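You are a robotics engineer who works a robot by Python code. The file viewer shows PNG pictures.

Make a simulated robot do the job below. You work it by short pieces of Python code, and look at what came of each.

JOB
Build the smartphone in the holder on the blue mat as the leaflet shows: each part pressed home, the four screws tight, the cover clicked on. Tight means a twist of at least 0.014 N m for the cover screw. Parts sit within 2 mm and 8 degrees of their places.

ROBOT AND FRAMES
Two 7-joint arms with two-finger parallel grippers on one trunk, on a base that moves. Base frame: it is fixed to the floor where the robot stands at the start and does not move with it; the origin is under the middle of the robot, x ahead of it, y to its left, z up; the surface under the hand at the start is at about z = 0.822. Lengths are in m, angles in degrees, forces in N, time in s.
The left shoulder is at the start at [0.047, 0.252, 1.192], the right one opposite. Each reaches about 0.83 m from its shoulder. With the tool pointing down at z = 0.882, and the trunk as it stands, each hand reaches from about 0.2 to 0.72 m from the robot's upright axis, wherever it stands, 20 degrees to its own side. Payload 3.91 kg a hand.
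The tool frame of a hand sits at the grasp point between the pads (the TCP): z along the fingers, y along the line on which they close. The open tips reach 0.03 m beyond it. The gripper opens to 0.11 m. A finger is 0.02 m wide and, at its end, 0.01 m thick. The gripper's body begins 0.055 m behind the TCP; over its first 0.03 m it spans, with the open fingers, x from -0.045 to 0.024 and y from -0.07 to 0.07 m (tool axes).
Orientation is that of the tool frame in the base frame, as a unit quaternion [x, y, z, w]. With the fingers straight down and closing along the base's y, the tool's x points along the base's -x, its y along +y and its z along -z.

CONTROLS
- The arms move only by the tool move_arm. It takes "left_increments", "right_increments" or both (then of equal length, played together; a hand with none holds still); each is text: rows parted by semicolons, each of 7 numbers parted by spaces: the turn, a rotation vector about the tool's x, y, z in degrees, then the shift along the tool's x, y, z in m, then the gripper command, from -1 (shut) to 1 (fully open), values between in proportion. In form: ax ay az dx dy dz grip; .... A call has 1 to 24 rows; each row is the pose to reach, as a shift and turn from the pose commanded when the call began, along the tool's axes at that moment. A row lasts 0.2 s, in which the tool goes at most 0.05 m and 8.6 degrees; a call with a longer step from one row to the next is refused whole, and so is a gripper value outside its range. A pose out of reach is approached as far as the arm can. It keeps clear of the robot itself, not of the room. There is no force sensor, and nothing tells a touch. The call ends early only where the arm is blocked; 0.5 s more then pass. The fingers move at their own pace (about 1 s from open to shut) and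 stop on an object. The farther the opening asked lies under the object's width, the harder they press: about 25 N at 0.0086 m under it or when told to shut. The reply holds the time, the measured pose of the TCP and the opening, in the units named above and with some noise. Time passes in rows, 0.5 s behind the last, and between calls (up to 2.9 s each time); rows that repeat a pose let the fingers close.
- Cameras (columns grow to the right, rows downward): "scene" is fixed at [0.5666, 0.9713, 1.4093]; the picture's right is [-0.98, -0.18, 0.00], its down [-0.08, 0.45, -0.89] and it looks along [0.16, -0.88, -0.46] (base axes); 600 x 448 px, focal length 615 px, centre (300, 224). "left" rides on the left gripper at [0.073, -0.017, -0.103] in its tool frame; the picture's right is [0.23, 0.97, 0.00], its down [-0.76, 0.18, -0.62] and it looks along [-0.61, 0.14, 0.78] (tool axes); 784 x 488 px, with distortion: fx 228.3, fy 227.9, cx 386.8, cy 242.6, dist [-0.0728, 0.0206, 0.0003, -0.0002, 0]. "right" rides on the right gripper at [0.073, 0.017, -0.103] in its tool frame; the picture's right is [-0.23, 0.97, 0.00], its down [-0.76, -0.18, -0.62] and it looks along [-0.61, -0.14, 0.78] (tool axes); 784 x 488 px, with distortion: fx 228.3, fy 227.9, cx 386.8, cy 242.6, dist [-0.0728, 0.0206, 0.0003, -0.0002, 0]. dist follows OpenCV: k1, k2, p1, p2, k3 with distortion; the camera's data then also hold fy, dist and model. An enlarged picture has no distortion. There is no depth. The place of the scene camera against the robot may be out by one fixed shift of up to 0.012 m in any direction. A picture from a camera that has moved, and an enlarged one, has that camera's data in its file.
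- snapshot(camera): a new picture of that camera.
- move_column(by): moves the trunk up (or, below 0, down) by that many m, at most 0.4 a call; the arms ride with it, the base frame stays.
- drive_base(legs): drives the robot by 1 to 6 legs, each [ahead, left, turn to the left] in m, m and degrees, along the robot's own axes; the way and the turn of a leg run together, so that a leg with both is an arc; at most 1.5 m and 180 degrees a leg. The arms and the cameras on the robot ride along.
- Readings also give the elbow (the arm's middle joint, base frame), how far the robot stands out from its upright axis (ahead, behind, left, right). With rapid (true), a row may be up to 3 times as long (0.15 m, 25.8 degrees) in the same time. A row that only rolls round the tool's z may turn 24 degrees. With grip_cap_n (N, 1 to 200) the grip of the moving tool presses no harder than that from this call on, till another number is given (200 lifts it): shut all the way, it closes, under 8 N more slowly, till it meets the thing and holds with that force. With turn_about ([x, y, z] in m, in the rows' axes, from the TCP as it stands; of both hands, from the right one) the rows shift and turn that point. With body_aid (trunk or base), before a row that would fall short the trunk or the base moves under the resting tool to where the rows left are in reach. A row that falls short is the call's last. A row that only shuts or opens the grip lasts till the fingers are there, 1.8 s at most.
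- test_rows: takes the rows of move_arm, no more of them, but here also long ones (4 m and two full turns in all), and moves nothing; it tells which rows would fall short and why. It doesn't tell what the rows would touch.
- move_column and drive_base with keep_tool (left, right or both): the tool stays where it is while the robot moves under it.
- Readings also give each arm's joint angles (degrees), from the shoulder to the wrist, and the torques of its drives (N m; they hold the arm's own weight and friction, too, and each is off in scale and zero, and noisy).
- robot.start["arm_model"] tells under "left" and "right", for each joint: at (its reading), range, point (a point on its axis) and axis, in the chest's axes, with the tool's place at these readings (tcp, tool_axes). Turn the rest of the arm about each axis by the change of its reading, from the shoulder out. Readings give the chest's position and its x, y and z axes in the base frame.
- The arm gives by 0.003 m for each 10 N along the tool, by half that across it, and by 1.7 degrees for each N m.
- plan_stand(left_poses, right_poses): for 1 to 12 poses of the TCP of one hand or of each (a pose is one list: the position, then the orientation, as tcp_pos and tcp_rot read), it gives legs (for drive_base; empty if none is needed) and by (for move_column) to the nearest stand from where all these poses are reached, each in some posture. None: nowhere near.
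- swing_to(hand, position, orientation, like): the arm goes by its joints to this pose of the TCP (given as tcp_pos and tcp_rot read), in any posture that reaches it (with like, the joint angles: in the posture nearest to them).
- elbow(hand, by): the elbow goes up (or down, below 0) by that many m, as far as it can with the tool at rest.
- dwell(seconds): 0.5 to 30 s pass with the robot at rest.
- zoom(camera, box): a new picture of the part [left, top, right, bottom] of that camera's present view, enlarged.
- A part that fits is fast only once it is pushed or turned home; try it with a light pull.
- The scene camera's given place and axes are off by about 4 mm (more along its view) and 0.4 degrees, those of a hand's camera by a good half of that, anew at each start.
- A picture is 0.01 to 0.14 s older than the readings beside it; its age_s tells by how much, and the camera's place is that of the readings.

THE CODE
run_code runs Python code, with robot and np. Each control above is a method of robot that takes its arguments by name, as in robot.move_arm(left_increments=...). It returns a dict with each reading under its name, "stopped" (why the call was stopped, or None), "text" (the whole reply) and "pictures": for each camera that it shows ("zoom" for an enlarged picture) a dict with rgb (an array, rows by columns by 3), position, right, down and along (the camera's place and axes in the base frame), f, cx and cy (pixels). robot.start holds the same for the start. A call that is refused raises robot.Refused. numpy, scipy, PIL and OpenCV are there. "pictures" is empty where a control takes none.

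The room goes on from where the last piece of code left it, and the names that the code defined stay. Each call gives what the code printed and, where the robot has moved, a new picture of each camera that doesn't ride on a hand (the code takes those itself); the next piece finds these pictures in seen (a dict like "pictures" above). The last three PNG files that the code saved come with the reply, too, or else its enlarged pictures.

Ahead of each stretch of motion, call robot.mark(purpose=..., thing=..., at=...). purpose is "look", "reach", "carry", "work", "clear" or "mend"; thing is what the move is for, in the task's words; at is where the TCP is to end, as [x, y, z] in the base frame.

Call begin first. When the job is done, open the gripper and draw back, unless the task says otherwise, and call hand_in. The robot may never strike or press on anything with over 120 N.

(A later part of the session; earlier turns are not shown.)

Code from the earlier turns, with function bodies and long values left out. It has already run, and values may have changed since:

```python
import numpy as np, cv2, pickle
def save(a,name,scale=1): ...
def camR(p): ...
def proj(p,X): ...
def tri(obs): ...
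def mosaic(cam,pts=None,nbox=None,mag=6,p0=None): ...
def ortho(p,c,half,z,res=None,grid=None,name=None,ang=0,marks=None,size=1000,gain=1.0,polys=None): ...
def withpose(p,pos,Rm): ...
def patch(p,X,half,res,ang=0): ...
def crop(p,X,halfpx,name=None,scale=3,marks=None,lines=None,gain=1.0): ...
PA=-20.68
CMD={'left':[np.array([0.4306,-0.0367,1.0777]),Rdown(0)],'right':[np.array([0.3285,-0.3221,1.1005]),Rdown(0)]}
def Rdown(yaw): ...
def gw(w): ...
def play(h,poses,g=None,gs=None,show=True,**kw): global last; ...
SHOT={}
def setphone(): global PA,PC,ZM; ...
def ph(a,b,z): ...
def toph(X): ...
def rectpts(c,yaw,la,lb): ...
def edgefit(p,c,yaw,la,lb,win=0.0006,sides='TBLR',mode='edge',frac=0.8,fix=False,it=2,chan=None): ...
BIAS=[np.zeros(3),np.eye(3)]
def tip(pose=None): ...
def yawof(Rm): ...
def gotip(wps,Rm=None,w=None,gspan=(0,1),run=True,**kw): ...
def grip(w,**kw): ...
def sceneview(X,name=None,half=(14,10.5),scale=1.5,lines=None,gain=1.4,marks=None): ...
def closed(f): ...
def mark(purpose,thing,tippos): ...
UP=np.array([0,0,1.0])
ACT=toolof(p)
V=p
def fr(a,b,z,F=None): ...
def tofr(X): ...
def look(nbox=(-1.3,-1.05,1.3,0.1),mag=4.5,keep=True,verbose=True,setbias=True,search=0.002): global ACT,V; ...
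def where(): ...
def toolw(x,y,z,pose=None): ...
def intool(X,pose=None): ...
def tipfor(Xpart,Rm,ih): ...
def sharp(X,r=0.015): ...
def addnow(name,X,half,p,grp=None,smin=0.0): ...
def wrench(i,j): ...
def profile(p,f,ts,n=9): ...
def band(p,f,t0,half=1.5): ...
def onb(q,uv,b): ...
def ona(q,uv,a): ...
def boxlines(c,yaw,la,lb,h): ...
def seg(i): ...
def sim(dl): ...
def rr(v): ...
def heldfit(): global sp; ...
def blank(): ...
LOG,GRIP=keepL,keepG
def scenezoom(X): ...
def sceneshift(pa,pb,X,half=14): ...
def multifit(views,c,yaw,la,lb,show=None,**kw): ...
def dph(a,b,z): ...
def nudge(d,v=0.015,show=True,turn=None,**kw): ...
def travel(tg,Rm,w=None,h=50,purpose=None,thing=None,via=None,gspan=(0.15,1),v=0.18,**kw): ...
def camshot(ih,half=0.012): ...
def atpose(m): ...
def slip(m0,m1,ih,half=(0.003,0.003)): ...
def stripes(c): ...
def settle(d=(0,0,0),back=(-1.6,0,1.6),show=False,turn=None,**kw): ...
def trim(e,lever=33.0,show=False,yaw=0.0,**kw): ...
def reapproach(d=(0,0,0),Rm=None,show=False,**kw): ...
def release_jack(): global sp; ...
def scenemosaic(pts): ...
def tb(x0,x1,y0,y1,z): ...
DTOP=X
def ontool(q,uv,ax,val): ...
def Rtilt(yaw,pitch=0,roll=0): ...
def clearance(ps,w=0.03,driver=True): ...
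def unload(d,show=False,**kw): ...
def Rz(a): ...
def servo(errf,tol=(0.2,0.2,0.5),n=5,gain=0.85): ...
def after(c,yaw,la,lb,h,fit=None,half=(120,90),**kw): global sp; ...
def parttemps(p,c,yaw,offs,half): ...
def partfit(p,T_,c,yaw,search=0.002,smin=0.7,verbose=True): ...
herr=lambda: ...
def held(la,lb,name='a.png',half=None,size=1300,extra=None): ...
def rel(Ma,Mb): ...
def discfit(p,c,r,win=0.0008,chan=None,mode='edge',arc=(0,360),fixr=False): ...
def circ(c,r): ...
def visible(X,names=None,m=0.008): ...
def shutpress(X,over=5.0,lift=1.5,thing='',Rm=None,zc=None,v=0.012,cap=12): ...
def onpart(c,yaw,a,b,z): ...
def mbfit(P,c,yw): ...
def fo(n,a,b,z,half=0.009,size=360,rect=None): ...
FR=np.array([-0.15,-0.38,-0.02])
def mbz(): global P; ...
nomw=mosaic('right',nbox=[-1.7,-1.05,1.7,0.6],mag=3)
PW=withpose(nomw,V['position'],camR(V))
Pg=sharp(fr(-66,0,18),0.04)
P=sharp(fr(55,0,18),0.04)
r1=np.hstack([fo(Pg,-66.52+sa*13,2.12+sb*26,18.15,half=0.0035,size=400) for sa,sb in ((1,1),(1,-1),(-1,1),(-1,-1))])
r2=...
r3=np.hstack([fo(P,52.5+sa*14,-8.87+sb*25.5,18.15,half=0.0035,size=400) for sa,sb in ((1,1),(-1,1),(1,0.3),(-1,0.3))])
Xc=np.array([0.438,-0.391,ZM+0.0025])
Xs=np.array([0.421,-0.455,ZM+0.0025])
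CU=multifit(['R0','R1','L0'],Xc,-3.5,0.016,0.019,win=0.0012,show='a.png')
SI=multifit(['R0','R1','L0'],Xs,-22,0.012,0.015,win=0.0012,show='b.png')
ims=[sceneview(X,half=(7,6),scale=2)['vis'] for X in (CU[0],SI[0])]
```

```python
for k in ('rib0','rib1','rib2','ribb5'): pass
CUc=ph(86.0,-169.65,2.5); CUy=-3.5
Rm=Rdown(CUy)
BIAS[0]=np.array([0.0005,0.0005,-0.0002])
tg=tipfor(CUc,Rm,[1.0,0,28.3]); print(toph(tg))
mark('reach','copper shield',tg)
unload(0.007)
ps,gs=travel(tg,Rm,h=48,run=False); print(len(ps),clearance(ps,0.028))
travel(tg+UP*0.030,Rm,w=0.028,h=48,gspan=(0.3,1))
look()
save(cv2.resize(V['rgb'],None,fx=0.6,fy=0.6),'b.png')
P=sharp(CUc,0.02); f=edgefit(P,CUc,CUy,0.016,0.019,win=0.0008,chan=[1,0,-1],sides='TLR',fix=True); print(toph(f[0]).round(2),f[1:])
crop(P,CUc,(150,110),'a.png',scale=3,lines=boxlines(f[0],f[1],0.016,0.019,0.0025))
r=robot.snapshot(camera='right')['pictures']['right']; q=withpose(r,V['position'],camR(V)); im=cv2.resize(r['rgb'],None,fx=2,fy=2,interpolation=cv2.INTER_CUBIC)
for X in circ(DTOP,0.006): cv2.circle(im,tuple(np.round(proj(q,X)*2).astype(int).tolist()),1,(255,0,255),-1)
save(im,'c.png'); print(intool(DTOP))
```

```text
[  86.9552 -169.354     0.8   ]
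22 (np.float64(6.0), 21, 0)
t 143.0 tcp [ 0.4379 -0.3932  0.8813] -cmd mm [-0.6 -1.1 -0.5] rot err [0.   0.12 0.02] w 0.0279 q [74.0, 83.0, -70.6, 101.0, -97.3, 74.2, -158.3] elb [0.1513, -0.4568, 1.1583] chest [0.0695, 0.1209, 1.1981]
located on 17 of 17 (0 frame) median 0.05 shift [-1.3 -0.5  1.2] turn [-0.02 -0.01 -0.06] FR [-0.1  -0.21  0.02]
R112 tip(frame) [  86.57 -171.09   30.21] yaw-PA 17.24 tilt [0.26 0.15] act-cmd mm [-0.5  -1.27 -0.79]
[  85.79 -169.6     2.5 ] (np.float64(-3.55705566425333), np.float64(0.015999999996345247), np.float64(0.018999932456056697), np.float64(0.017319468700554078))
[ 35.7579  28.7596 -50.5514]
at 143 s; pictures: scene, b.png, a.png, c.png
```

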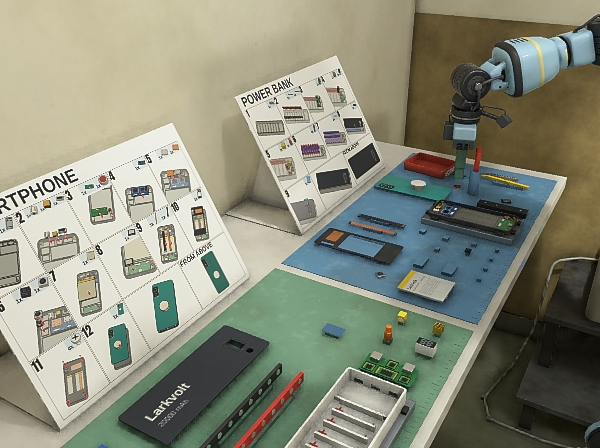

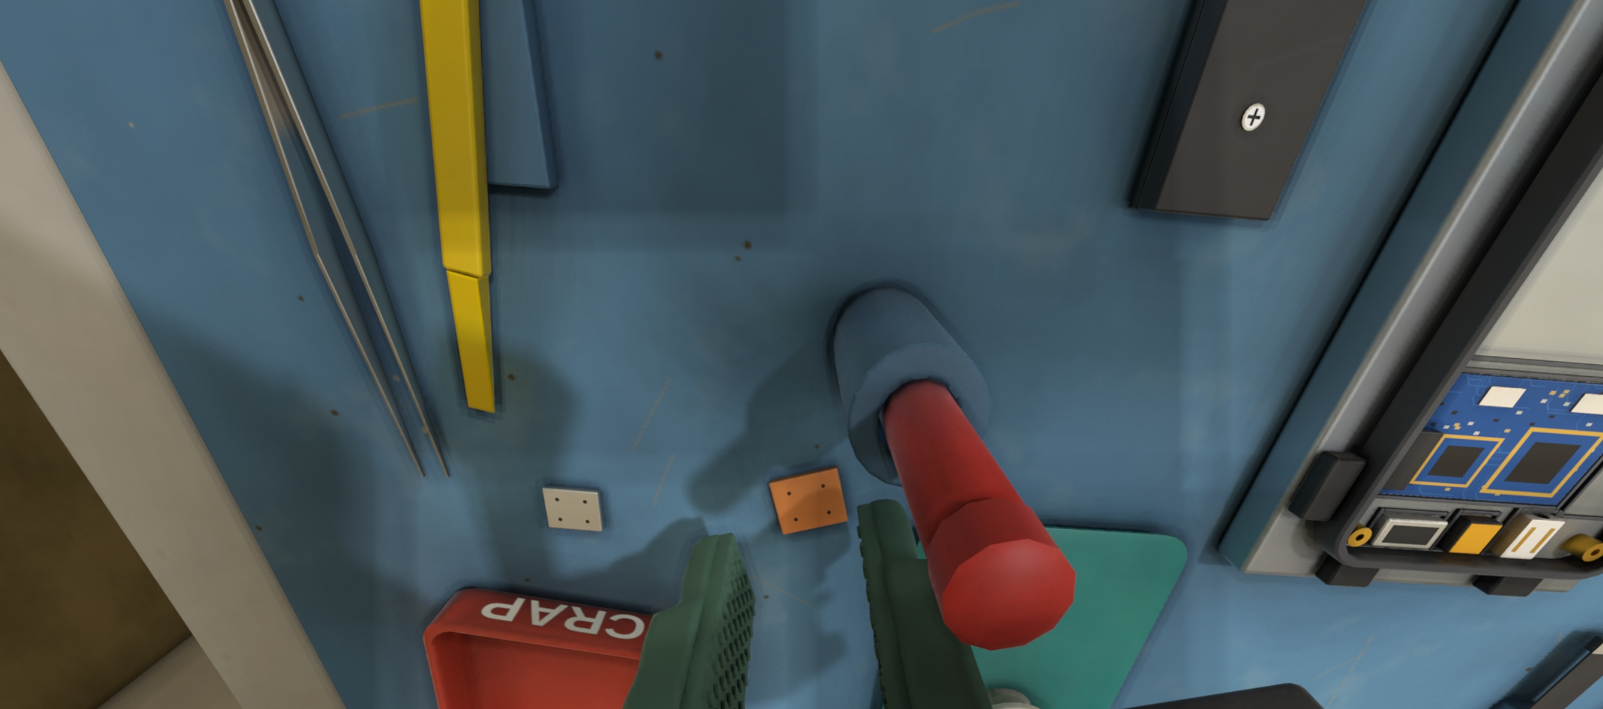

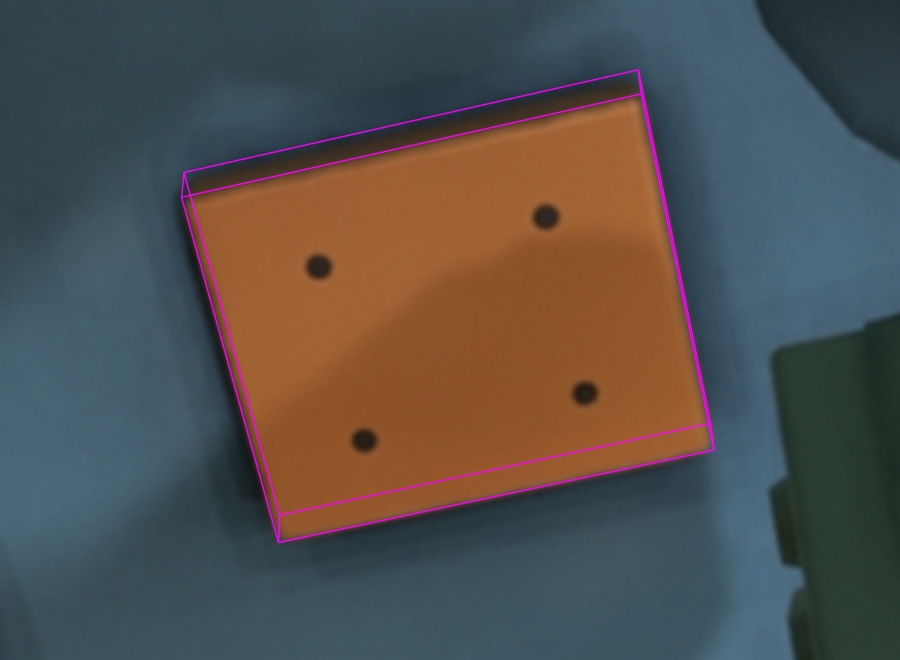

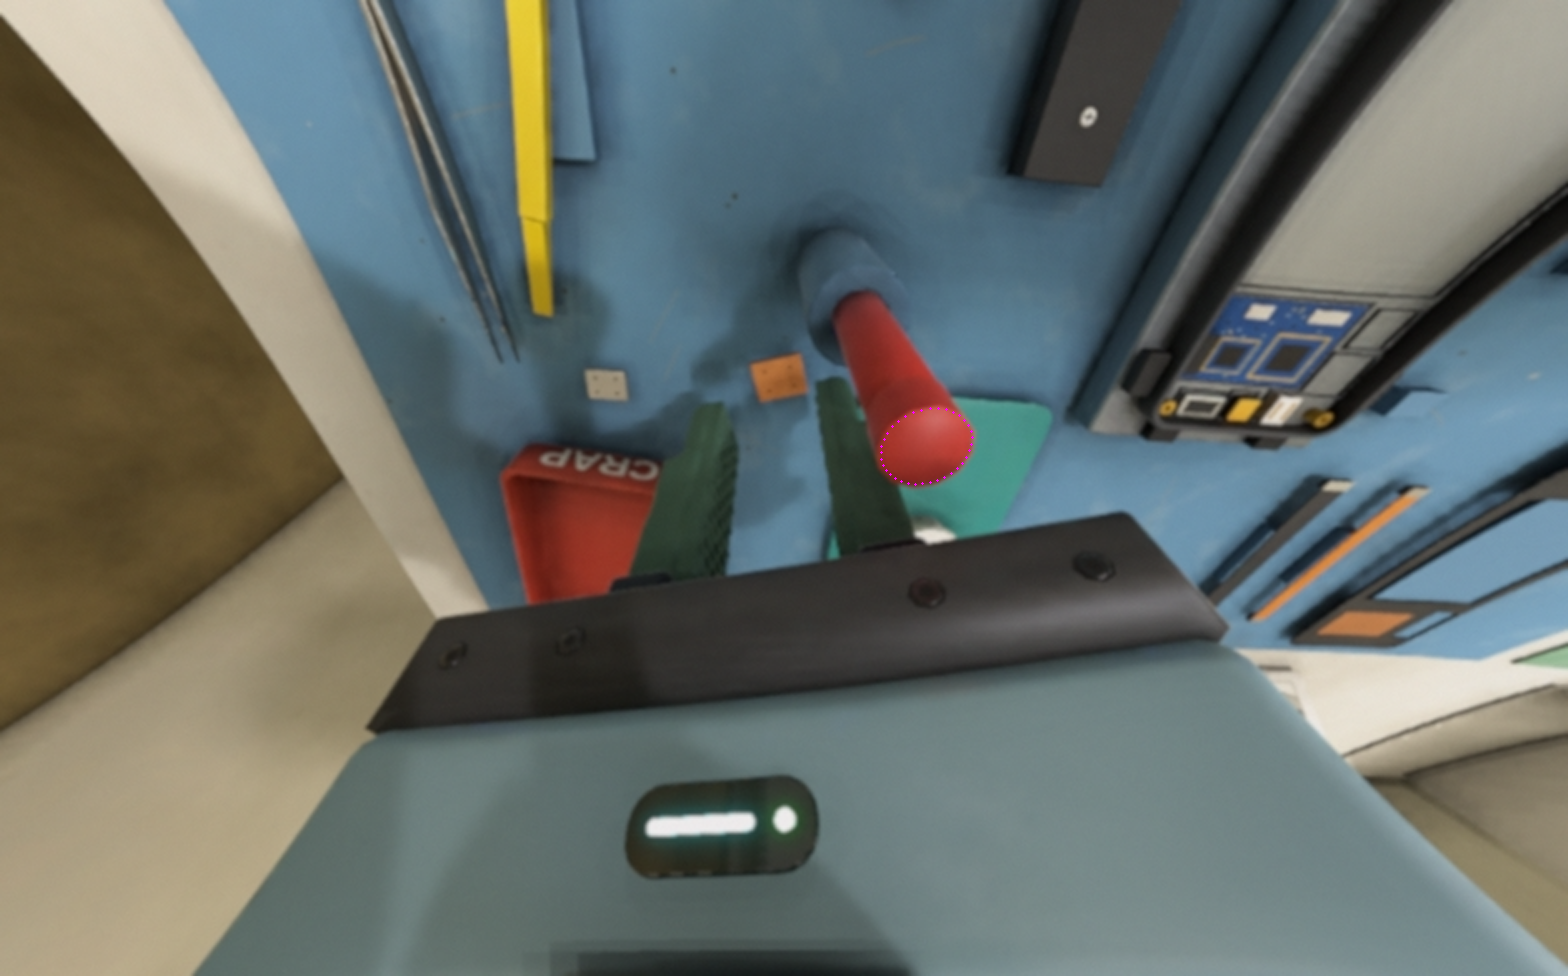

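```python
def dots(p,c,yaw,da,db,r=0.00055):
    "pose of a shield from its four dots"
    U=[];O=[]
    for sa in(1,-1):
        for sb in(1,-1):
            X=onpart(c,yaw,sa*da,sb*db,0); I,ok=patch(p,X,0.0016,4e-5); g=cv2.GaussianBlur(I.astype(np.float32).sum(2),(0,0),3)
            med=np.median(g); i,j=np.unravel_index(g.argmin(),g.shape)
            if g.min()>0.6*med or min(i,j)<10 or max(i,j)>70: continue
            ii,jj=np.mgrid[:g.shape[0],:g.shape[1]]; w=np.clip(0.5*(med+g.min())-g,0,None)*(np.hypot(ii-i,jj-j)<18)
            U.append(X[:2]-4e-5*(np.array([(w*ii).sum(),(w*jj).sum()])/w.sum()-40)); O.append((sa*da,sb*db))
    U=np.array(U);O=np.array(O)/1000; zu=(U-U.mean(0))@[1,1j]; zo=(O-O.mean(0))@[1,1j]; k=(zu*zo.conj()).sum()/(abs(zo)**2).sum()
    cc=U.mean(0)@[1,1j]-k/abs(k)*(O.mean(0)@[1,1j]); return np.array([cc.real,cc.imag,c[2]]),np.degrees(np.angle(k)),abs(k),len(U)
d=dots(P,f[0],f[1],4,4.75); print(toph(d[0]).round(2),d[1:])
PS=sharp(SI[0],0.016); ds=dots(PS,ph(92.6,-234.9,2.5),-22.07,3,3.75); print(toph(ds[0]).round(2),ds[1:])
obs=[(PS,proj(PS,ds[0]))]+[(SHOT[n]['p'],proj(SHOT[n]['p'],dots(SHOT[n]['p'],ph(92.6,-234.9,2.5),-22.07,3,3.75)[0])) for n in('R0','R1')]; X,e=tri(obs); print('silver',toph(X),np.array(e)*1e3); SIc=X; SIy=ds[1]
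obs=[(P,proj(P,d[0]))]+[(SHOT[n]['p'],proj(SHOT[n]['p'],dots(SHOT[n]['p'],f[0],f[1],4,4.75)[0])) for n in('L0',)]; X,e=tri(obs); print('copper',toph(X),np.array(e)*1e3)
CUc=d[0]; CUy=d[1]; Rm=Rdown(CUy)
gotip([tipfor(CUc,Rm,[1.5,0,28.3])+np.array([0,-0.0005,0])],Rm,v=0.06,acc=0.12); look(); print(intool(CUc).round(2),intool(DTOP).round(1)); blank()
```

```text
[  86.   -169.58    2.5 ] (np.float64(-3.6233611797375813), np.float64(0.9997685820152638), 4)
[  92.79 -235.14    2.5 ] (np.float64(-22.152714794768126), np.float64(1.0008975840864667), 4)
silver [  92.8061 -235.1413    2.4992] [0.0144 0.0756 0.0612]
copper [  85.8726 -169.5891    2.676 ] [0.0427 0.0427]
t 144.3 tcp [ 0.4396 -0.3923  0.8536] -cmd mm [-0.4 -1.6  1.2] rot err [0.27 0.39 0.16] w 0.0279 q [71.5, 81.0, -71.9, 98.7, -98.9, 70.7, -158.2] elb [0.1559, -0.4568, 1.1485] chest [0.0694, 0.1209, 1.1981]
located on 9 of 9 (0 frame) median 0.02 shift [-0.2 -0.6 -0.4] turn [0.02 0.01 0.01] FR [-0.1  -0.21  0.02]
R113 tip(frame) [  86.92 -169.66    0.78] yaw-PA 17.26 tilt [0.22 0.15] act-cmd mm [-1.2  -1.34 -0.81]
[ 0.76  0.51 28.29] [ 36.6  27.5 -80. ]
at 144 s; pictures: scene, none.png
```

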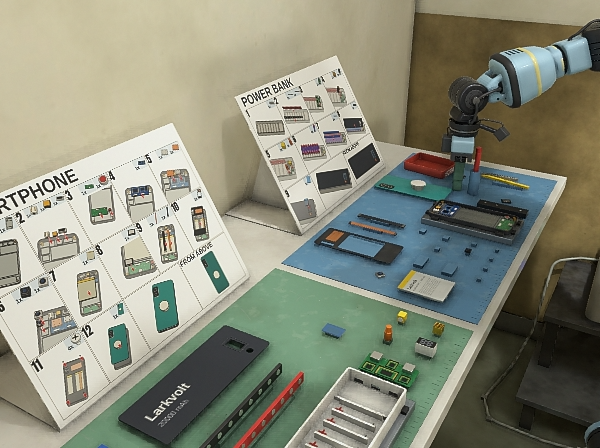

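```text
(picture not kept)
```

```python
grip(None,grip_cap_n=6); look()
P=sharp(CUc,0.018); d=dots(P,CUc+toolw(0,-0.5,0)-toolw(0,0,0),CUy,4,4.75); IH=intool(d[0]); DY=d[1]-yawof(ACT[1]); print(IH.round(2),DY,d[2:])
M0=camshot(IH,0.014)
TGT=(56.5,4.13); ZT=23.6
Rm=Rdown(PA+FR[2]-DY)
BIAS[0]=np.array([0.0002,0.0002,-0.0004])
tg=tipfor(fr(*TGT,ZT),Rm,IH)
ps,gs=travel(tg,Rm,h=52,run=False,rad=0.018,rspan=(0.2,0.88)); cl=clearance(ps[2:],0.02); print(cl,[clearance([q],0.02)[0] for q in ps[:8]])
if cl[0]>4.5:
    mark('carry','copper shield',tipfor(fr(*TGT,20.7),Rm,IH))
    travel(tg,Rm,h=52,rad=0.018,rspan=(0.2,0.88)); look()
    c=toolw(*IH); P=sharp(c,0.022); d=dots(P,c,yawof(ACT[1])+DY,4,4.75); print(intool(d[0]).round(2),d[1]-yawof(ACT[1]),d[2:],herr().round(2))
    crop(P,c,(200,150),'a.png',scale=3,lines=[closed(rectpts(fr(*TGT,18.2),PA+FR[2],0.016,0.019))],gain=1.2)
```

```text
t 145.2 tcp [ 0.4394 -0.3921  0.8537] -cmd mm [-0.6 -1.4  1.3] rot err [-0.19  0.4   0.28] w 0.0188 q [71.5, 81.0, -71.9, 99.0, -99.5, 70.7, -157.8] elb [0.1559, -0.4568, 1.1485] chest [0.0694, 0.1209, 1.1981]
located on 9 of 9 (0 frame) median 0.02 shift [-0.1 -0.7 -0.7] turn [ 0.07 -0.03 -0.04] FR [-0.1  -0.21  0.02]
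R114 tip(frame) [  86.75 -169.67    0.85] yaw-PA 17.25 tilt [-0.2   0.08] act-cmd mm [-1.39 -1.08 -0.74]
[ 0.33 -0.12 28.35] 0.6802471673369821 (np.float64(1.0039465625681219), 4)
(np.float64(15.2), 0, 2) [np.float64(7.0), np.float64(7.1), np.float64(15.2), np.float64(18.1), np.float64(26.4), np.float64(31.9), np.float64(61.0), np.float64(82.6)]
t 147.7 tcp [ 0.4729 -0.2189  0.8738] -cmd mm [ 1.  -0.   0.7] rot err [0.3  0.27 0.09] w 0.0187 q [80.1, 64.2, -74.6, 110.7, -106.3, 82.6, -112.8] elb [0.2387, -0.4192, 1.1138] chest [0.0707, 0.1216, 1.1975]
located on 20 of 20 (5 frame) median 0.06 shift [-0.  -0.9  0. ] turn [ 0.03  0.02 -0.03] FR [-0.14 -0.2   0.03]
R115 tip(frame) [57.37  4.26 22.06] yaw-PA -0.74 tilt [ 0.45 -0.02] act-cmd mm [ 0.66 -0.18 -0.29]
[ 0.36 -0.14 28.35] 0.4575922579383338 (np.float64(1.0027643865701714), 4) [-0.54 -0.   -0.11]
at 148 s; pictures: scene, a.png
```

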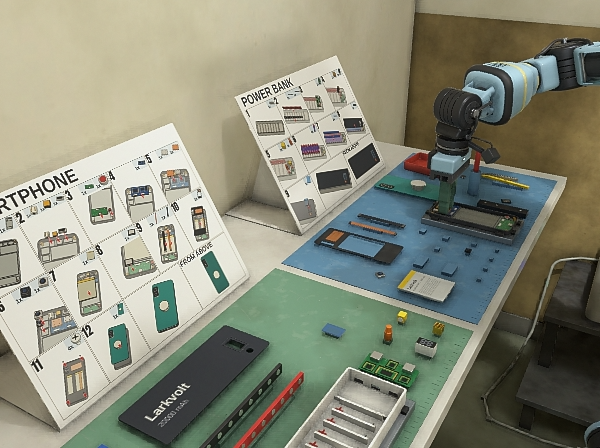

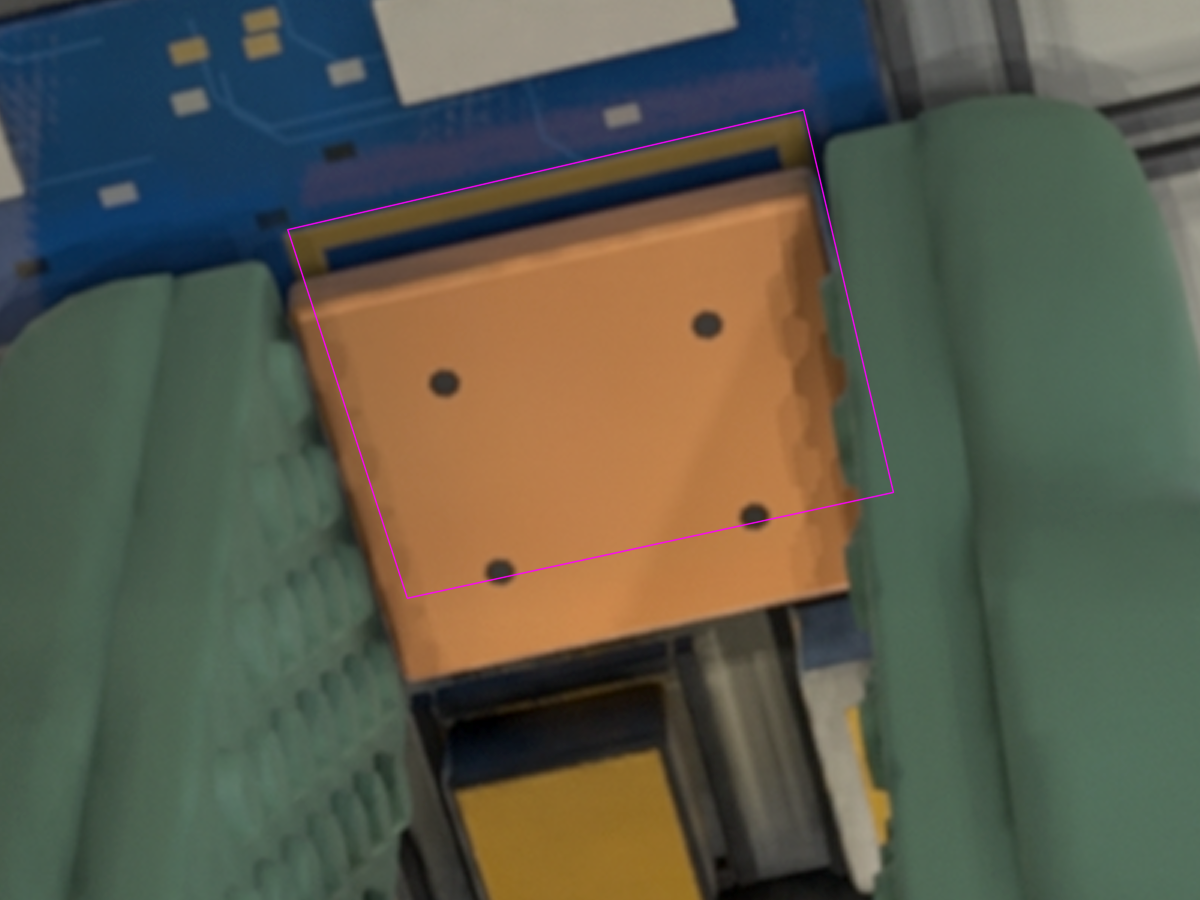

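```python
DY=0.46
def sh(tag):
    global P
    c=toolw(*IH); P=sharp(c,0.022); d=dots(P,c,yawof(ACT[1])+DY,*DD); print(tag,'in hand',intool(d[0]).round(2),'dy %.2f scale %.4f'%(d[1]-yawof(ACT[1]),d[2]),'fr',tofr(d[0]).round(2),'yaw %.2f'%(d[1]-PA-FR[2]))
DD=(4,4.75)
addnow('w1',fr(42.5,6.13,18.8),0.007,V,grp='phone'); addnow('mbdots',fr(42,-4,18.2),0.0035,V,grp='phone')
i0=len(LOG)-1
nudge(dph(-0.55,0,-2.6),v=0.01,turn=Rz(0.25)); look(setbias=False); sh('mouth'); print(wrench(i0,len(LOG)-1))
crop(P,toolw(*IH),(200,150),'a.png',scale=2.5,lines=[closed(rectpts(fr(*TGT,18.2),PA+FR[2],0.016,0.019))],gain=1.2);
```

```text
t 148.7 tcp [ 0.4721 -0.2182  0.8693] -cmd mm [ 0.7  0.5 -1.2] rot err [ 0.3   0.27 -0.16] w 0.0187 q [79.7, 64.2, -74.7, 110.7, -106.7, 82.2, -112.7] elb [0.2416, -0.4167, 1.1078] chest [0.0707, 0.1215, 1.1975]
located on 21 of 22 (7 frame) median 0.05 shift [-0.2  0.6  0.1] turn [0.05 0.05 0.  ] FR [-0.42 -0.34 -0.05]
R116 tip(frame) [57.03  4.18 19.15] yaw-PA -0.74 tilt [ 0.46 -0.06] act-cmd mm [ 0.48 -0.45 -0.61]
mouth in hand [ 0.37 -0.15 28.35] dy 0.43 scale 1.0020 fr [56.66  4.02 20.79] yaw -0.26
[ 0.3062  1.621  -2.3364]
at 149 s; pictures: scene, a.png
```

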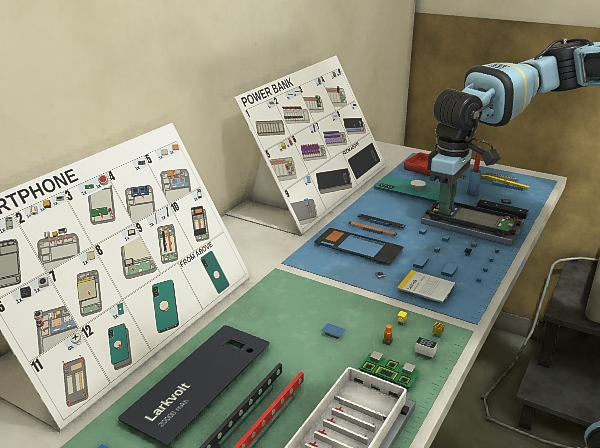

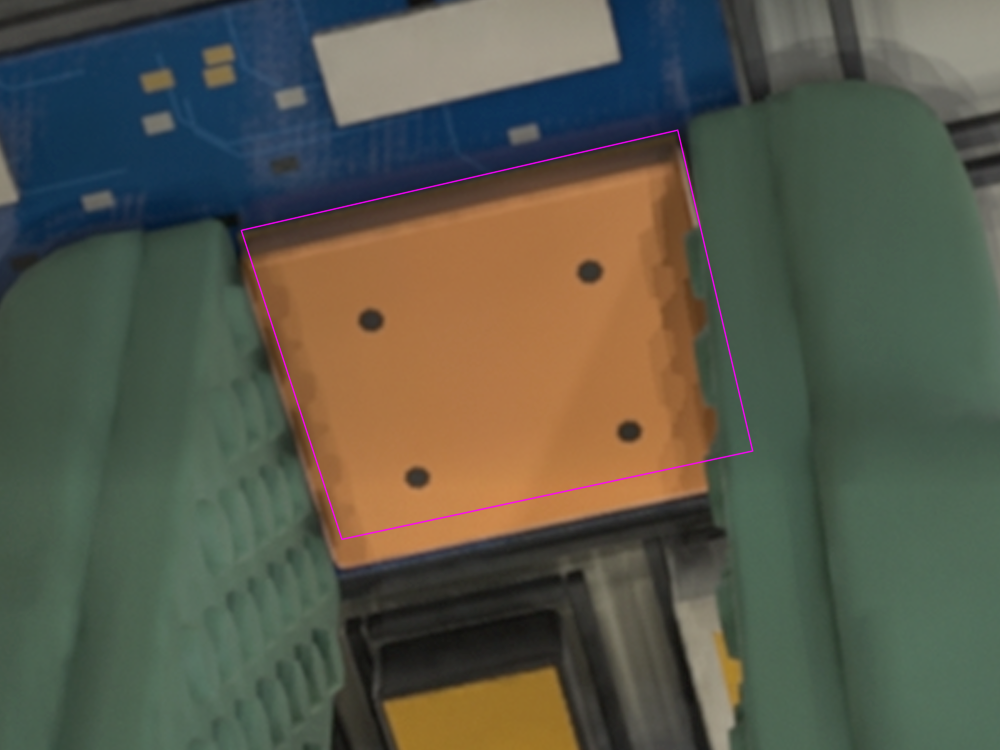

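```python
mark('work','copper shield',tip())
i0=len(LOG)-1
RP=[intool(fr(42.5,0.5,18.8)),intool(fr(42.5,12,18.8)),intool(fr(74,-1,21.6))]
def rel(Ma,Mb): print('  part',slip(Ma,Mb,IH+[4,4.75,0],half=(0.002,0.002))[0].round(2),'frame',[slip(Ma,Mb,x,half=(0.0035,0.0035))[0].round(2).tolist() for x in RP])
MA=camshot(IH,0.026)
nudge(dph(0,0,-5),v=0.012,grip_cap_n=15); look(setbias=False); sh('press'); print(wrench(i0,len(LOG)-1)); MP=camshot(IH,0.026); rel(MA,MP)
nudge(dph(0,0,6.0),v=0.012,grip_cap_n=5); look(setbias=False); sh('pull'); print(wrench(i0,len(LOG)-1)); MQ=camshot(IH,0.026); rel(MP,MQ)
crop(P,toolw(*IH),(200,150),'a.png',scale=2.5,lines=[closed(rectpts(fr(*TGT,18.2),PA+FR[2],0.016,0.019))],gain=1.2);
```

```text
t 149.6 tcp [ 0.472  -0.2181  0.8691] -cmd mm [0.6 0.6 3.6] rot err [-0.12 -0.11 -0.17] w 0.0182 q [79.6, 64.2, -74.7, 110.9, -107.3, 82.2, -112.4] elb [0.2416, -0.4167, 1.1078] chest [0.0705, 0.1202, 1.1975]
located on 22 of 22 (7 frame) median 0.05 shift [-0.9 -0.7 -0. ] turn [-0.02  0.05  0.  ] FR [-0.45 -0.31 -0.08]
R117 tip(frame) [57.15  4.17 18.95] yaw-PA -0.72 tilt [ 0.05 -0.43] act-cmd mm [ 0.37 -0.27  4.2 ]
press in hand [ 0.36 -0.14 28.35] dy 0.48 scale 1.0045 fr [56.77  4.03 20.6 ] yaw -0.16
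[  2.1242   0.1572 -12.8834]
  part [-0. -0.] frame [[-0.02, -0.03], [-0.04, -0.01], [0.05, -0.19]]
t 150.5 tcp [ 0.4719 -0.2181  0.8692] -cmd mm [ 0.5  0.6 -2.3] rot err [-0.14 -0.23 -0.17] w 0.0186 q [79.6, 64.4, -74.6, 111.2, -107.4, 82.2, -112.3] elb [0.2388, -0.4191, 1.11] chest [0.07, 0.1209, 1.1968]
located on 22 of 22 (7 frame) median 0.06 shift [-0.3 -0.4  0.4] turn [ 0.08 -0.01 -0.02] FR [-0.43 -0.3  -0.1 ]
R118 tip(frame) [57.15  4.16 19.04] yaw-PA -0.68 tilt [ 0.1  -0.56] act-cmd mm [ 0.31 -0.33 -1.71]
pull in hand [ 0.36 -0.13 28.35] dy 0.33 scale 1.0032 fr [56.77  4.02 20.69] yaw -0.25
[-3.2622 -1.4857  3.4113]
  part [-0.02  0.  ] frame [[0.02, 0.04], [0.01, 0.04], [0.05, -0.23]]
at 151 s; pictures: scene, a.png
```

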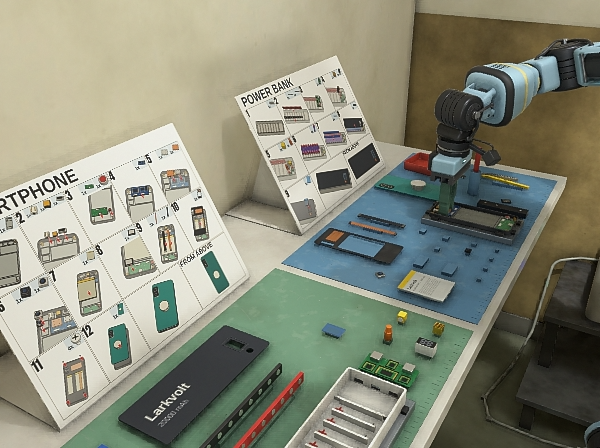

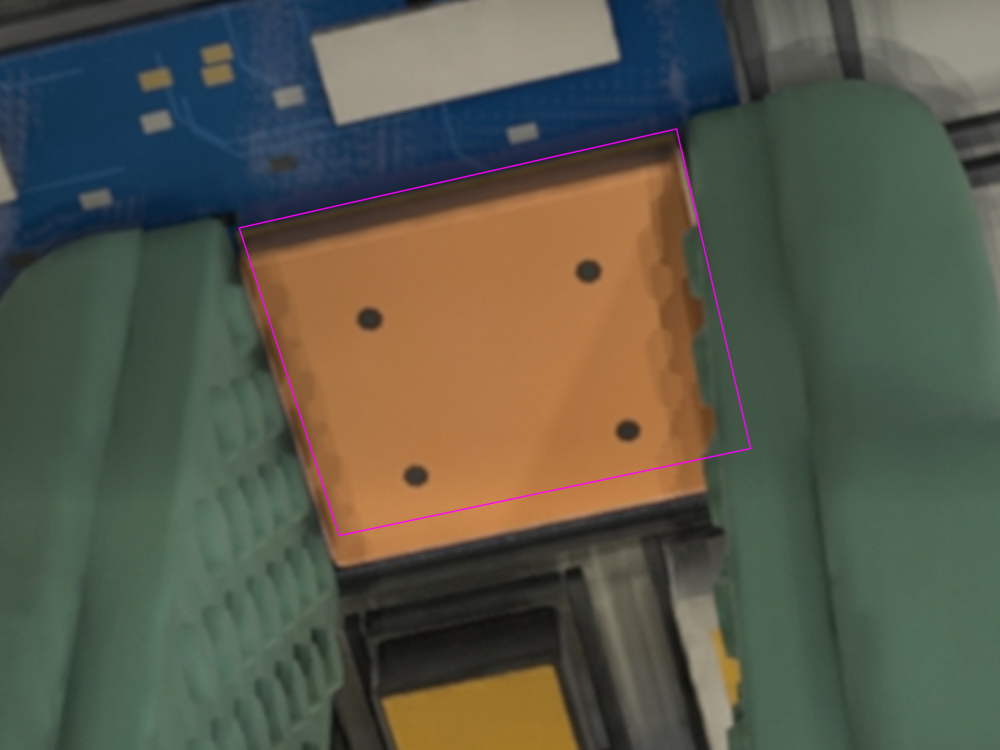

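```python
nudge(dph(0,0,1.0),v=0.006); look(setbias=False); sh('pull'); print(wrench(i0,len(LOG)-1)); MR=camshot(IH,0.026); rel(MP,MR)
crop(P,toolw(*IH),(200,150),'a.png',scale=2.5,lines=[closed(rectpts(fr(*TGT,18.2),PA+FR[2],0.016,0.019))],gain=1.2);
```

```text
t 151.6 tcp [ 0.471  -0.2191  0.8716] -cmd mm [-0.4 -0.4 -0.9] rot err [-0.14 -0.23 -0.17] w 0.0187 q [79.7, 64.4, -74.6, 111.4, -107.3, 82.3, -112.2] elb [0.2388, -0.4191, 1.11] chest [0.0699, 0.1209, 1.1969]
located on 20 of 21 (6 frame) median 0.07 shift [-0.3 -0.4 -0.3] turn [ 0.08 -0.02 -0.02] FR [ 0.2  -0.31 -0.05]
R119 tip(frame) [56.52  4.09 20.68] yaw-PA -0.71 tilt [ 0.06 -0.62] act-cmd mm [ 0.26 -0.34 -1.07]
pull in hand [ 0.41 -0.12 28.35] dy 0.19 scale 1.0032 fr [56.09  3.96 22.33] yaw -0.47
[-1.2948 -1.916   2.2587]
  part [0.   0.01] frame [[0.1, 0.09], [0.09, 0.08], [0.04, -0.08]]
at 152 s; pictures: scene, a.png
```

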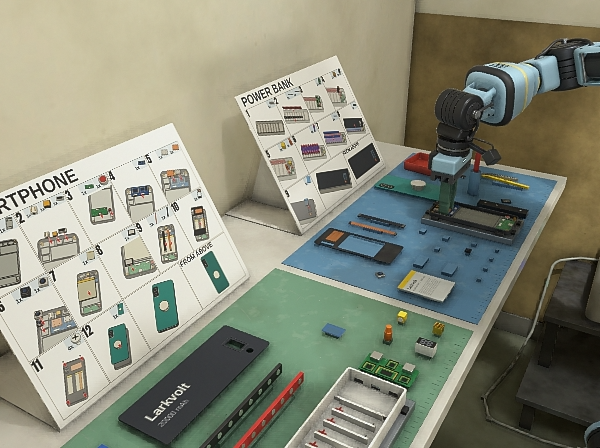

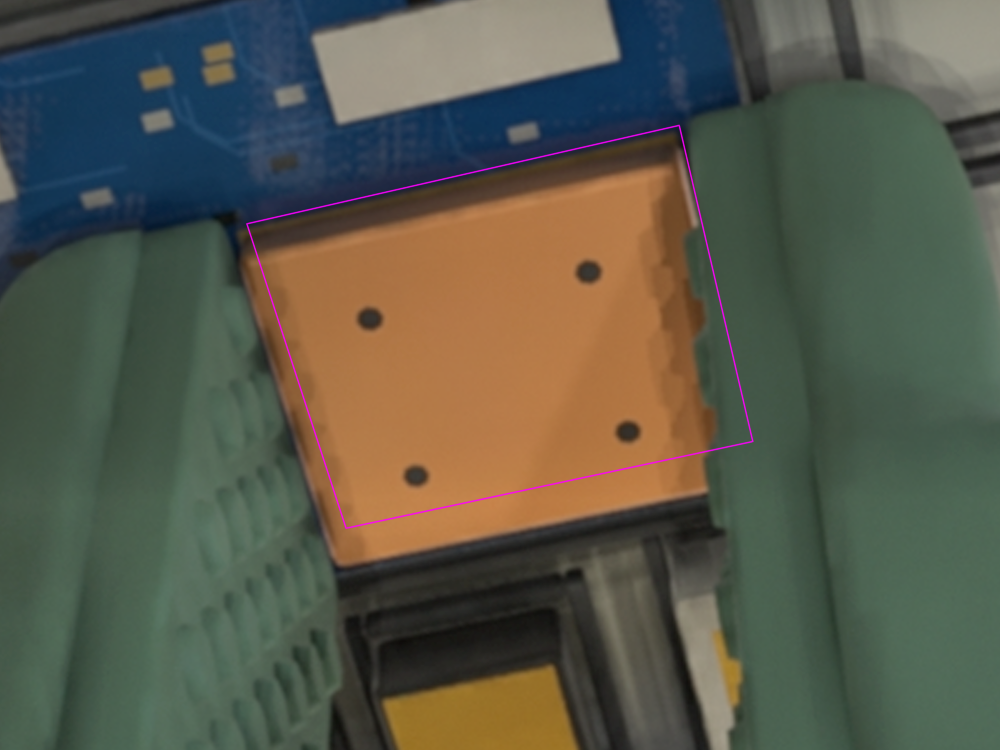

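```python
nudge(dph(0.3,0.1,-3.0),v=0.008,show=False); look(setbias=False); sh('down')
mark('clear','copper shield',tip()+UP*0.01)
p,Rc=CMD['right']
play('right',[(p+UP*0.0007,Rc),(p+UP*0.0015,Rc)],gs=[gw(0.024)]*2,show=False)
Rm=Rdown(SIy); BIAS[0]=np.array([-0.0002,-0.0006,-0.0006])
tg=tipfor(SIc,Rm,[0.0,0,28.6]); print(toph(tg))
mark('reach','silver shield',tg)
ps,gs=travel(tg+UP*0.005,Rm,h=50,run=False); cl=clearance(ps,0.024); print(len(ps),cl)
if cl[0]>8:
    travel(tg+UP*0.005,Rm,h=50); look()
    P=sharp(SIc,0.018); d=dots(P,SIc,SIy,3,3.75); print(toph(d[0]).round(2),d[1:],intool(d[0]).round(2))
    save(cv2.resize(V['rgb'],None,fx=0.5,fy=0.5),'b.png')
    sceneview(fr(55,5,19),'a.png',half=(16,10),scale=1.5,lines=[closed(rectpts(fr(56.5,4.13,20.7),PA,0.016,0.019))])
```

```text
located on 22 of 22 (7 frame) median 0.05 shift [-0.1 -0.   0.6] turn [ 0.04  0.02 -0.07] FR [-0.42 -0.33 -0.07]
R120 tip(frame) [57.14  4.13 19.1 ] yaw-PA -0.71 tilt [ 0.07 -0.43] act-cmd mm [ 0.06 -0.32  0.34]
down in hand [ 0.41 -0.13 28.35] dy 0.17 scale 1.0020 fr [56.72  4.   20.74] yaw -0.47
[  92.8061 -235.1413    1.0992]
12 (np.float64(9.9), 5, 2)
t 156.7 tcp [ 0.42   -0.4536  0.8573] -cmd mm [-1.4  1.  -0.2] rot err [ 0.08 -0.2  -0.16] w 0.024 q [70.8, 86.2, -72.3, 93.5, -94.3, 67.5, -149.9] elb [0.1321, -0.4632, 1.1653] chest [0.0696, 0.1209, 1.1969]
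located on 9 of 9 (0 frame) median 0.03 shift [-1.  -0.3  0.3] turn [ 0.01 -0.01 -0.07] FR [-0.42 -0.33 -0.07]
R121 tip(frame) [  92.6  -233.88    5.98] yaw-PA -1.64 tilt [-0.21 -0.38] act-cmd mm [-0.95  0.6  -0.72]
[  92.82 -235.14    2.5 ] (np.float64(-22.133535738091958), np.float64(1.0006885722051047), 4) [-0.92 -0.78 33.49]
at 157 s; pictures: scene, b.png, a.png
```

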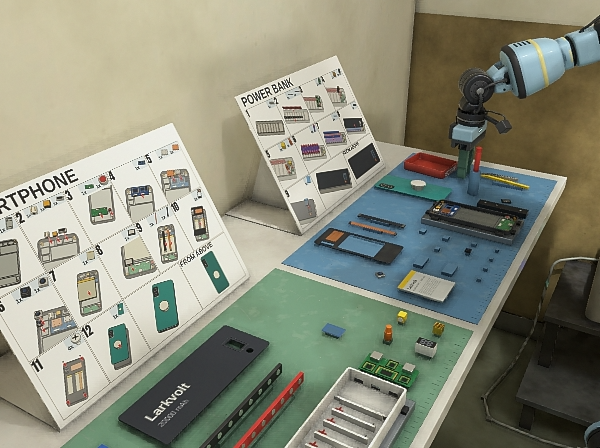

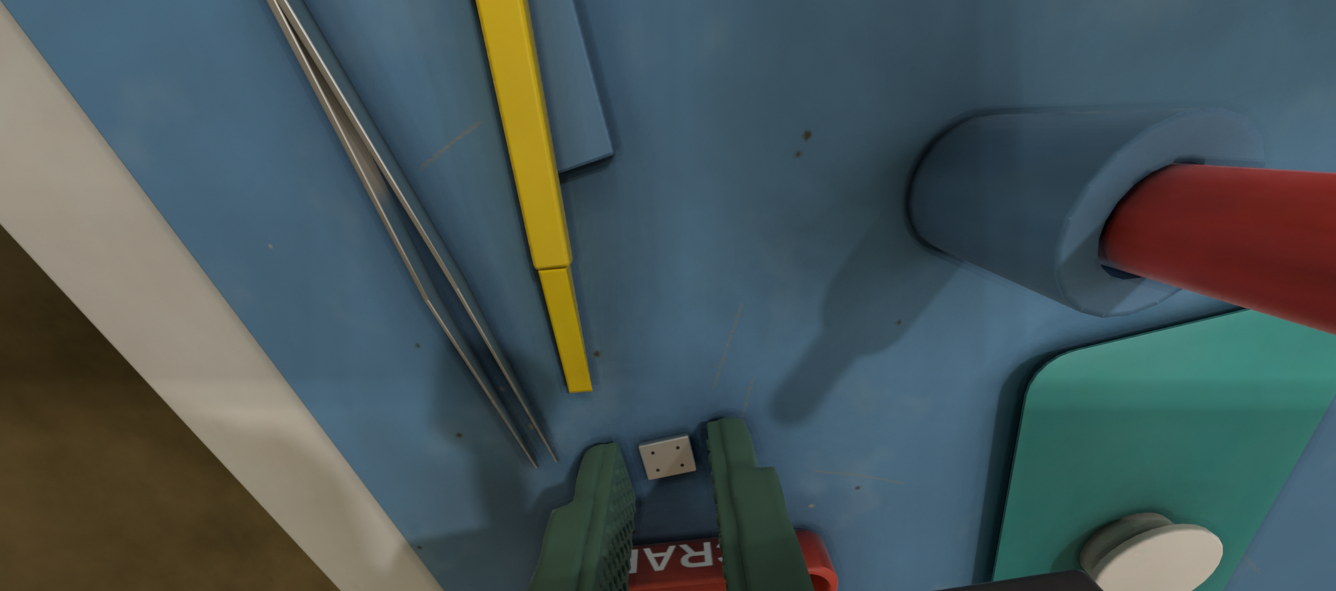

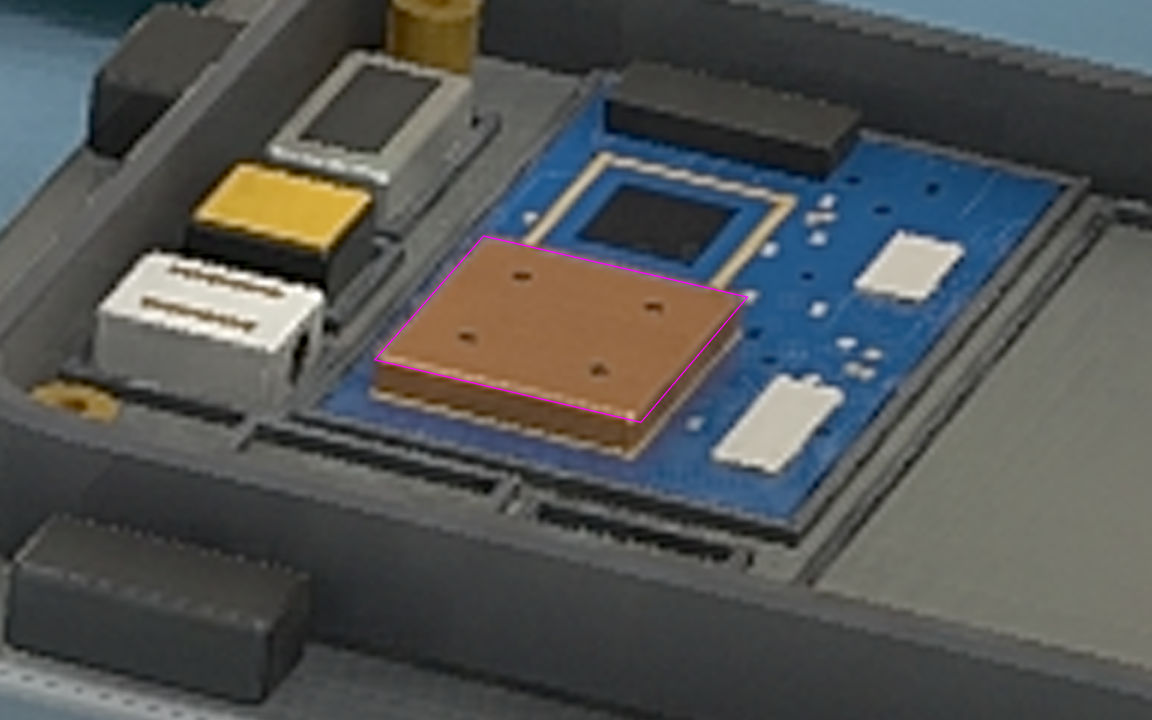

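```python
DD=(3,3.75); SIc=d[0]; Rm=Rdown(d[1])
gotip([tipfor(SIc,Rm,[0,0,28.5])],Rm,v=0.03,acc=0.08); look(); print(intool(SIc).round(2))
if intool(SIc)[2]>28.8: nudge(UP*(28.5-intool(SIc)[2])/1000); look()
if 28.0<intool(SIc)[2]<28.85:
    grip(None,grip_cap_n=6); look()
    c=toolw(intool(SIc)[0],0,intool(SIc)[2]); P=sharp(c,0.018); d=dots(P,c,yawof(ACT[1]),*DD); IH=intool(d[0]); DY=d[1]-yawof(ACT[1]); print(IH.round(2),DY,d[2:])
    TGT=(57.5,-16.87); ZT=22.0+30-IH[2]
    Rm=Rdown(PA+FR[2]-DY); BIAS[0]=np.array([0.0005,0.0,-0.0003])
    tg=tipfor(fr(TGT[0],TGT[1]+0.3,ZT+0.8),Rm,IH)
    ps,gs=travel(tg,Rm,h=52,run=False); cl=clearance(ps,0.016); print(cl)
    if cl[0]>8 and last['right_width']>0.014:
        mark('carry','silver shield',tipfor(fr(*TGT,ZT),Rm,IH))
        travel(tg,Rm,h=52); look(); sh('hover'); print(herr().round(2))
        crop(P,toolw(*IH),(200,150),'a.png',scale=2.5,lines=[closed(rectpts(fr(*TGT,18.2),PA+FR[2],0.012,0.015))],gain=1.2)
```

```text
t 158.0 tcp [ 0.4207 -0.4547  0.8532] -cmd mm [-1.5  1.1  0.7] rot err [ 0.09 -0.04 -0.02] w 0.024 q [70.6, 85.4, -72.3, 92.2, -94.1, 67.7, -150.8] elb [0.1383, -0.461, 1.1628] chest [0.0696, 0.1208, 1.1969]
located on 9 of 9 (0 frame) median 0.04 shift [ 0.4 -0.2 -0.4] turn [ 0.01 -0.04  0.02] FR [-0.42 -0.33 -0.07]
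R122 tip(frame) [  93.9  -234.77    1.39] yaw-PA -1.32 tilt [0.05 0.13] act-cmd mm [-0.56  0.36 -0.33]
[ 0.38  0.07 28.89]
t 158.4 tcp [ 0.4227 -0.4562  0.8521] -cmd mm [ 0.5 -0.4 -0. ] rot err [ 0.09 -0.04 -0.02] w 0.024 q [70.5, 85.3, -72.4, 91.9, -94.0, 67.6, -151.0] elb [0.1346, -0.4621, 1.1618] chest [0.0695, 0.1209, 1.197]
located on 9 of 9 (0 frame) median 0.04 shift [-0.4  0.9  0. ] turn [0.03 0.04 0.05] FR [-0.42 -0.33 -0.07]
R123 tip(frame) [  94.29 -235.63    0.69] yaw-PA -1.35 tilt [0.  0.1] act-cmd mm [-0.51 -0.55 -0.64]
t 159.6 tcp [ 0.4227 -0.4561  0.8522] -cmd mm [ 0.5 -0.3  0.1] rot err [ 0.09 -0.04 -0.02] w 0.0147 q [70.5, 85.4, -72.4, 91.9, -94.0, 67.6, -151.0] elb [0.1346, -0.4621, 1.1618] chest [0.0696, 0.1209, 1.1969]
located on 10 of 10 (0 frame) median 0.04 shift [-0.4  1.  -0. ] turn [0.03 0.04 0.05] FR [-0.42 -0.33 -0.07]
R124 tip(frame) [  94.28 -235.53    0.73] yaw-PA -1.35 tilt [0.  0.1] act-cmd mm [-0.49 -0.46 -0.6 ]
[ 0.76 -0.12 28.23] 0.0697349867871786 (np.float64(1.0023259375710256), 4)
(np.float64(9.6), 5, 2)
t 162.3 tcp [ 0.4645 -0.2402  0.8742] -cmd mm [-0.7 -1.6  0.3] rot err [0.2  0.04 0.27] w 0.0147 q [78.4, 67.4, -73.0, 111.4, -105.9, 82.1, -116.0] elb [0.2267, -0.4291, 1.114] chest [0.0697, 0.1209, 1.1966]
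located on 28 of 28 (9 frame) median 0.05 shift [-0.4 -0.3 -0.4] turn [-0.    0.    0.02] FR [-0.36 -0.28 -0.05]
R125 tip(frame) [ 57.05 -17.74  23.02] yaw-PA 0.10 tilt [0.19 0.12] act-cmd mm [-0.95 -0.84 -0.08]
hover in hand [ 0.83 -0.12 28.23] dy -0.06 scale 1.0013 fr [ 56.22 -17.87  24.79] yaw 0.10
[ 1.21  1.   -1.02]
at 162 s; pictures: scene, a.png
```

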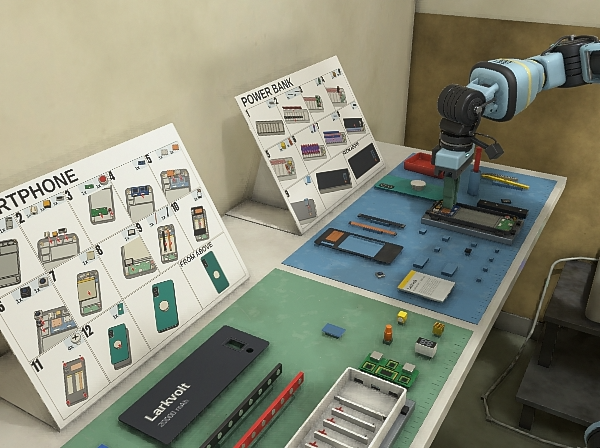

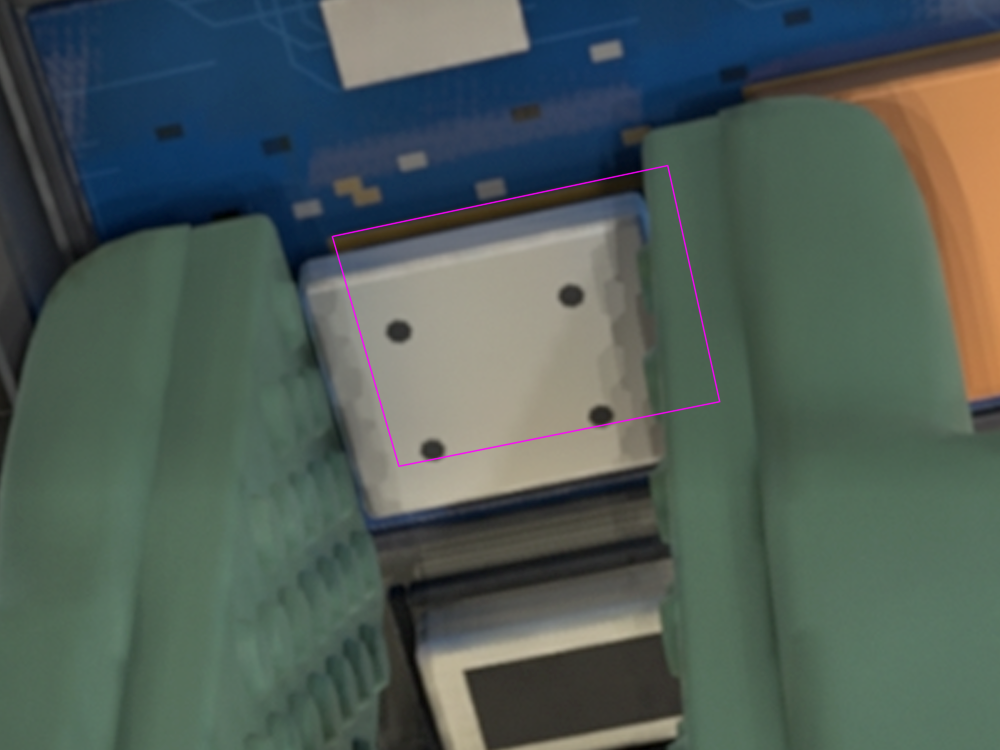

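```python
IH=np.array([0.83,-0.12,28.23]); DY=-0.06
ok=servo(herr,tol=(0.45,0.45,0.6),n=3,gain=0.75); where(); print(ok)
if ok:
    e0=herr(); grip(0.018); look()
    c=fr(*TGT,20.7); P=sharp(c,0.02)
    for z in (20.7,21.5):
        d=dots(P,fr(*TGT,z),PA+FR[2],*DD); print(z,tofr(d[0]).round(2),'yaw %.2f scale %.4f'%(d[1]-PA-FR[2],d[2]),d[3])
    crop(P,c,(200,150),'a.png',scale=2.5,lines=[closed(rectpts(fr(*TGT,18.2),PA+FR[2],0.012,0.015))],gain=1.2)
else: blank()
```

```text
err [ 1.28  1.   -1.02] bias [-0.95 -0.84 -0.08] FR [-0.36 -0.28 -0.05]
  err [-0.14  0.14 -0.24] bias [-0.54 -0.91 -0.1 ] FR [-0.37 -0.29 -0.05]
R126 tip(frame) [ 58.47 -16.89  22.23] yaw-PA 0.10 tilt [0.2  0.03] act-cmd mm [-0.54 -0.91 -0.1 ]
True
t 163.5 tcp [ 0.4655 -0.2383  0.8742] -cmd mm [-0.9 -0.1  1.1] rot err [-0.29 -0.11  0.16] w 0.0175 q [78.5, 67.0, -73.1, 111.3, -106.5, 82.4, -115.7] elb [0.2251, -0.4278, 1.1144] chest [0.0697, 0.1209, 1.1967]
located on 27 of 28 (9 frame) median 0.06 shift [ 0.9  0.1 -1.2] turn [ 0.15  0.02 -0.06] FR [-0.37 -0.29 -0.04]
R127 tip(frame) [ 58.4  -16.95  22.11] yaw-PA 0.11 tilt [-0.3  -0.05] act-cmd mm [-0.66 -0.68 -0.23]
20.7 [ 58.48 -17.48  20.7 ] yaw 0.11 scale 1.0121 4
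21.5 [ 58.03 -17.37  21.5 ] yaw 0.11 scale 1.0059 4
at 164 s; pictures: scene, a.png
```

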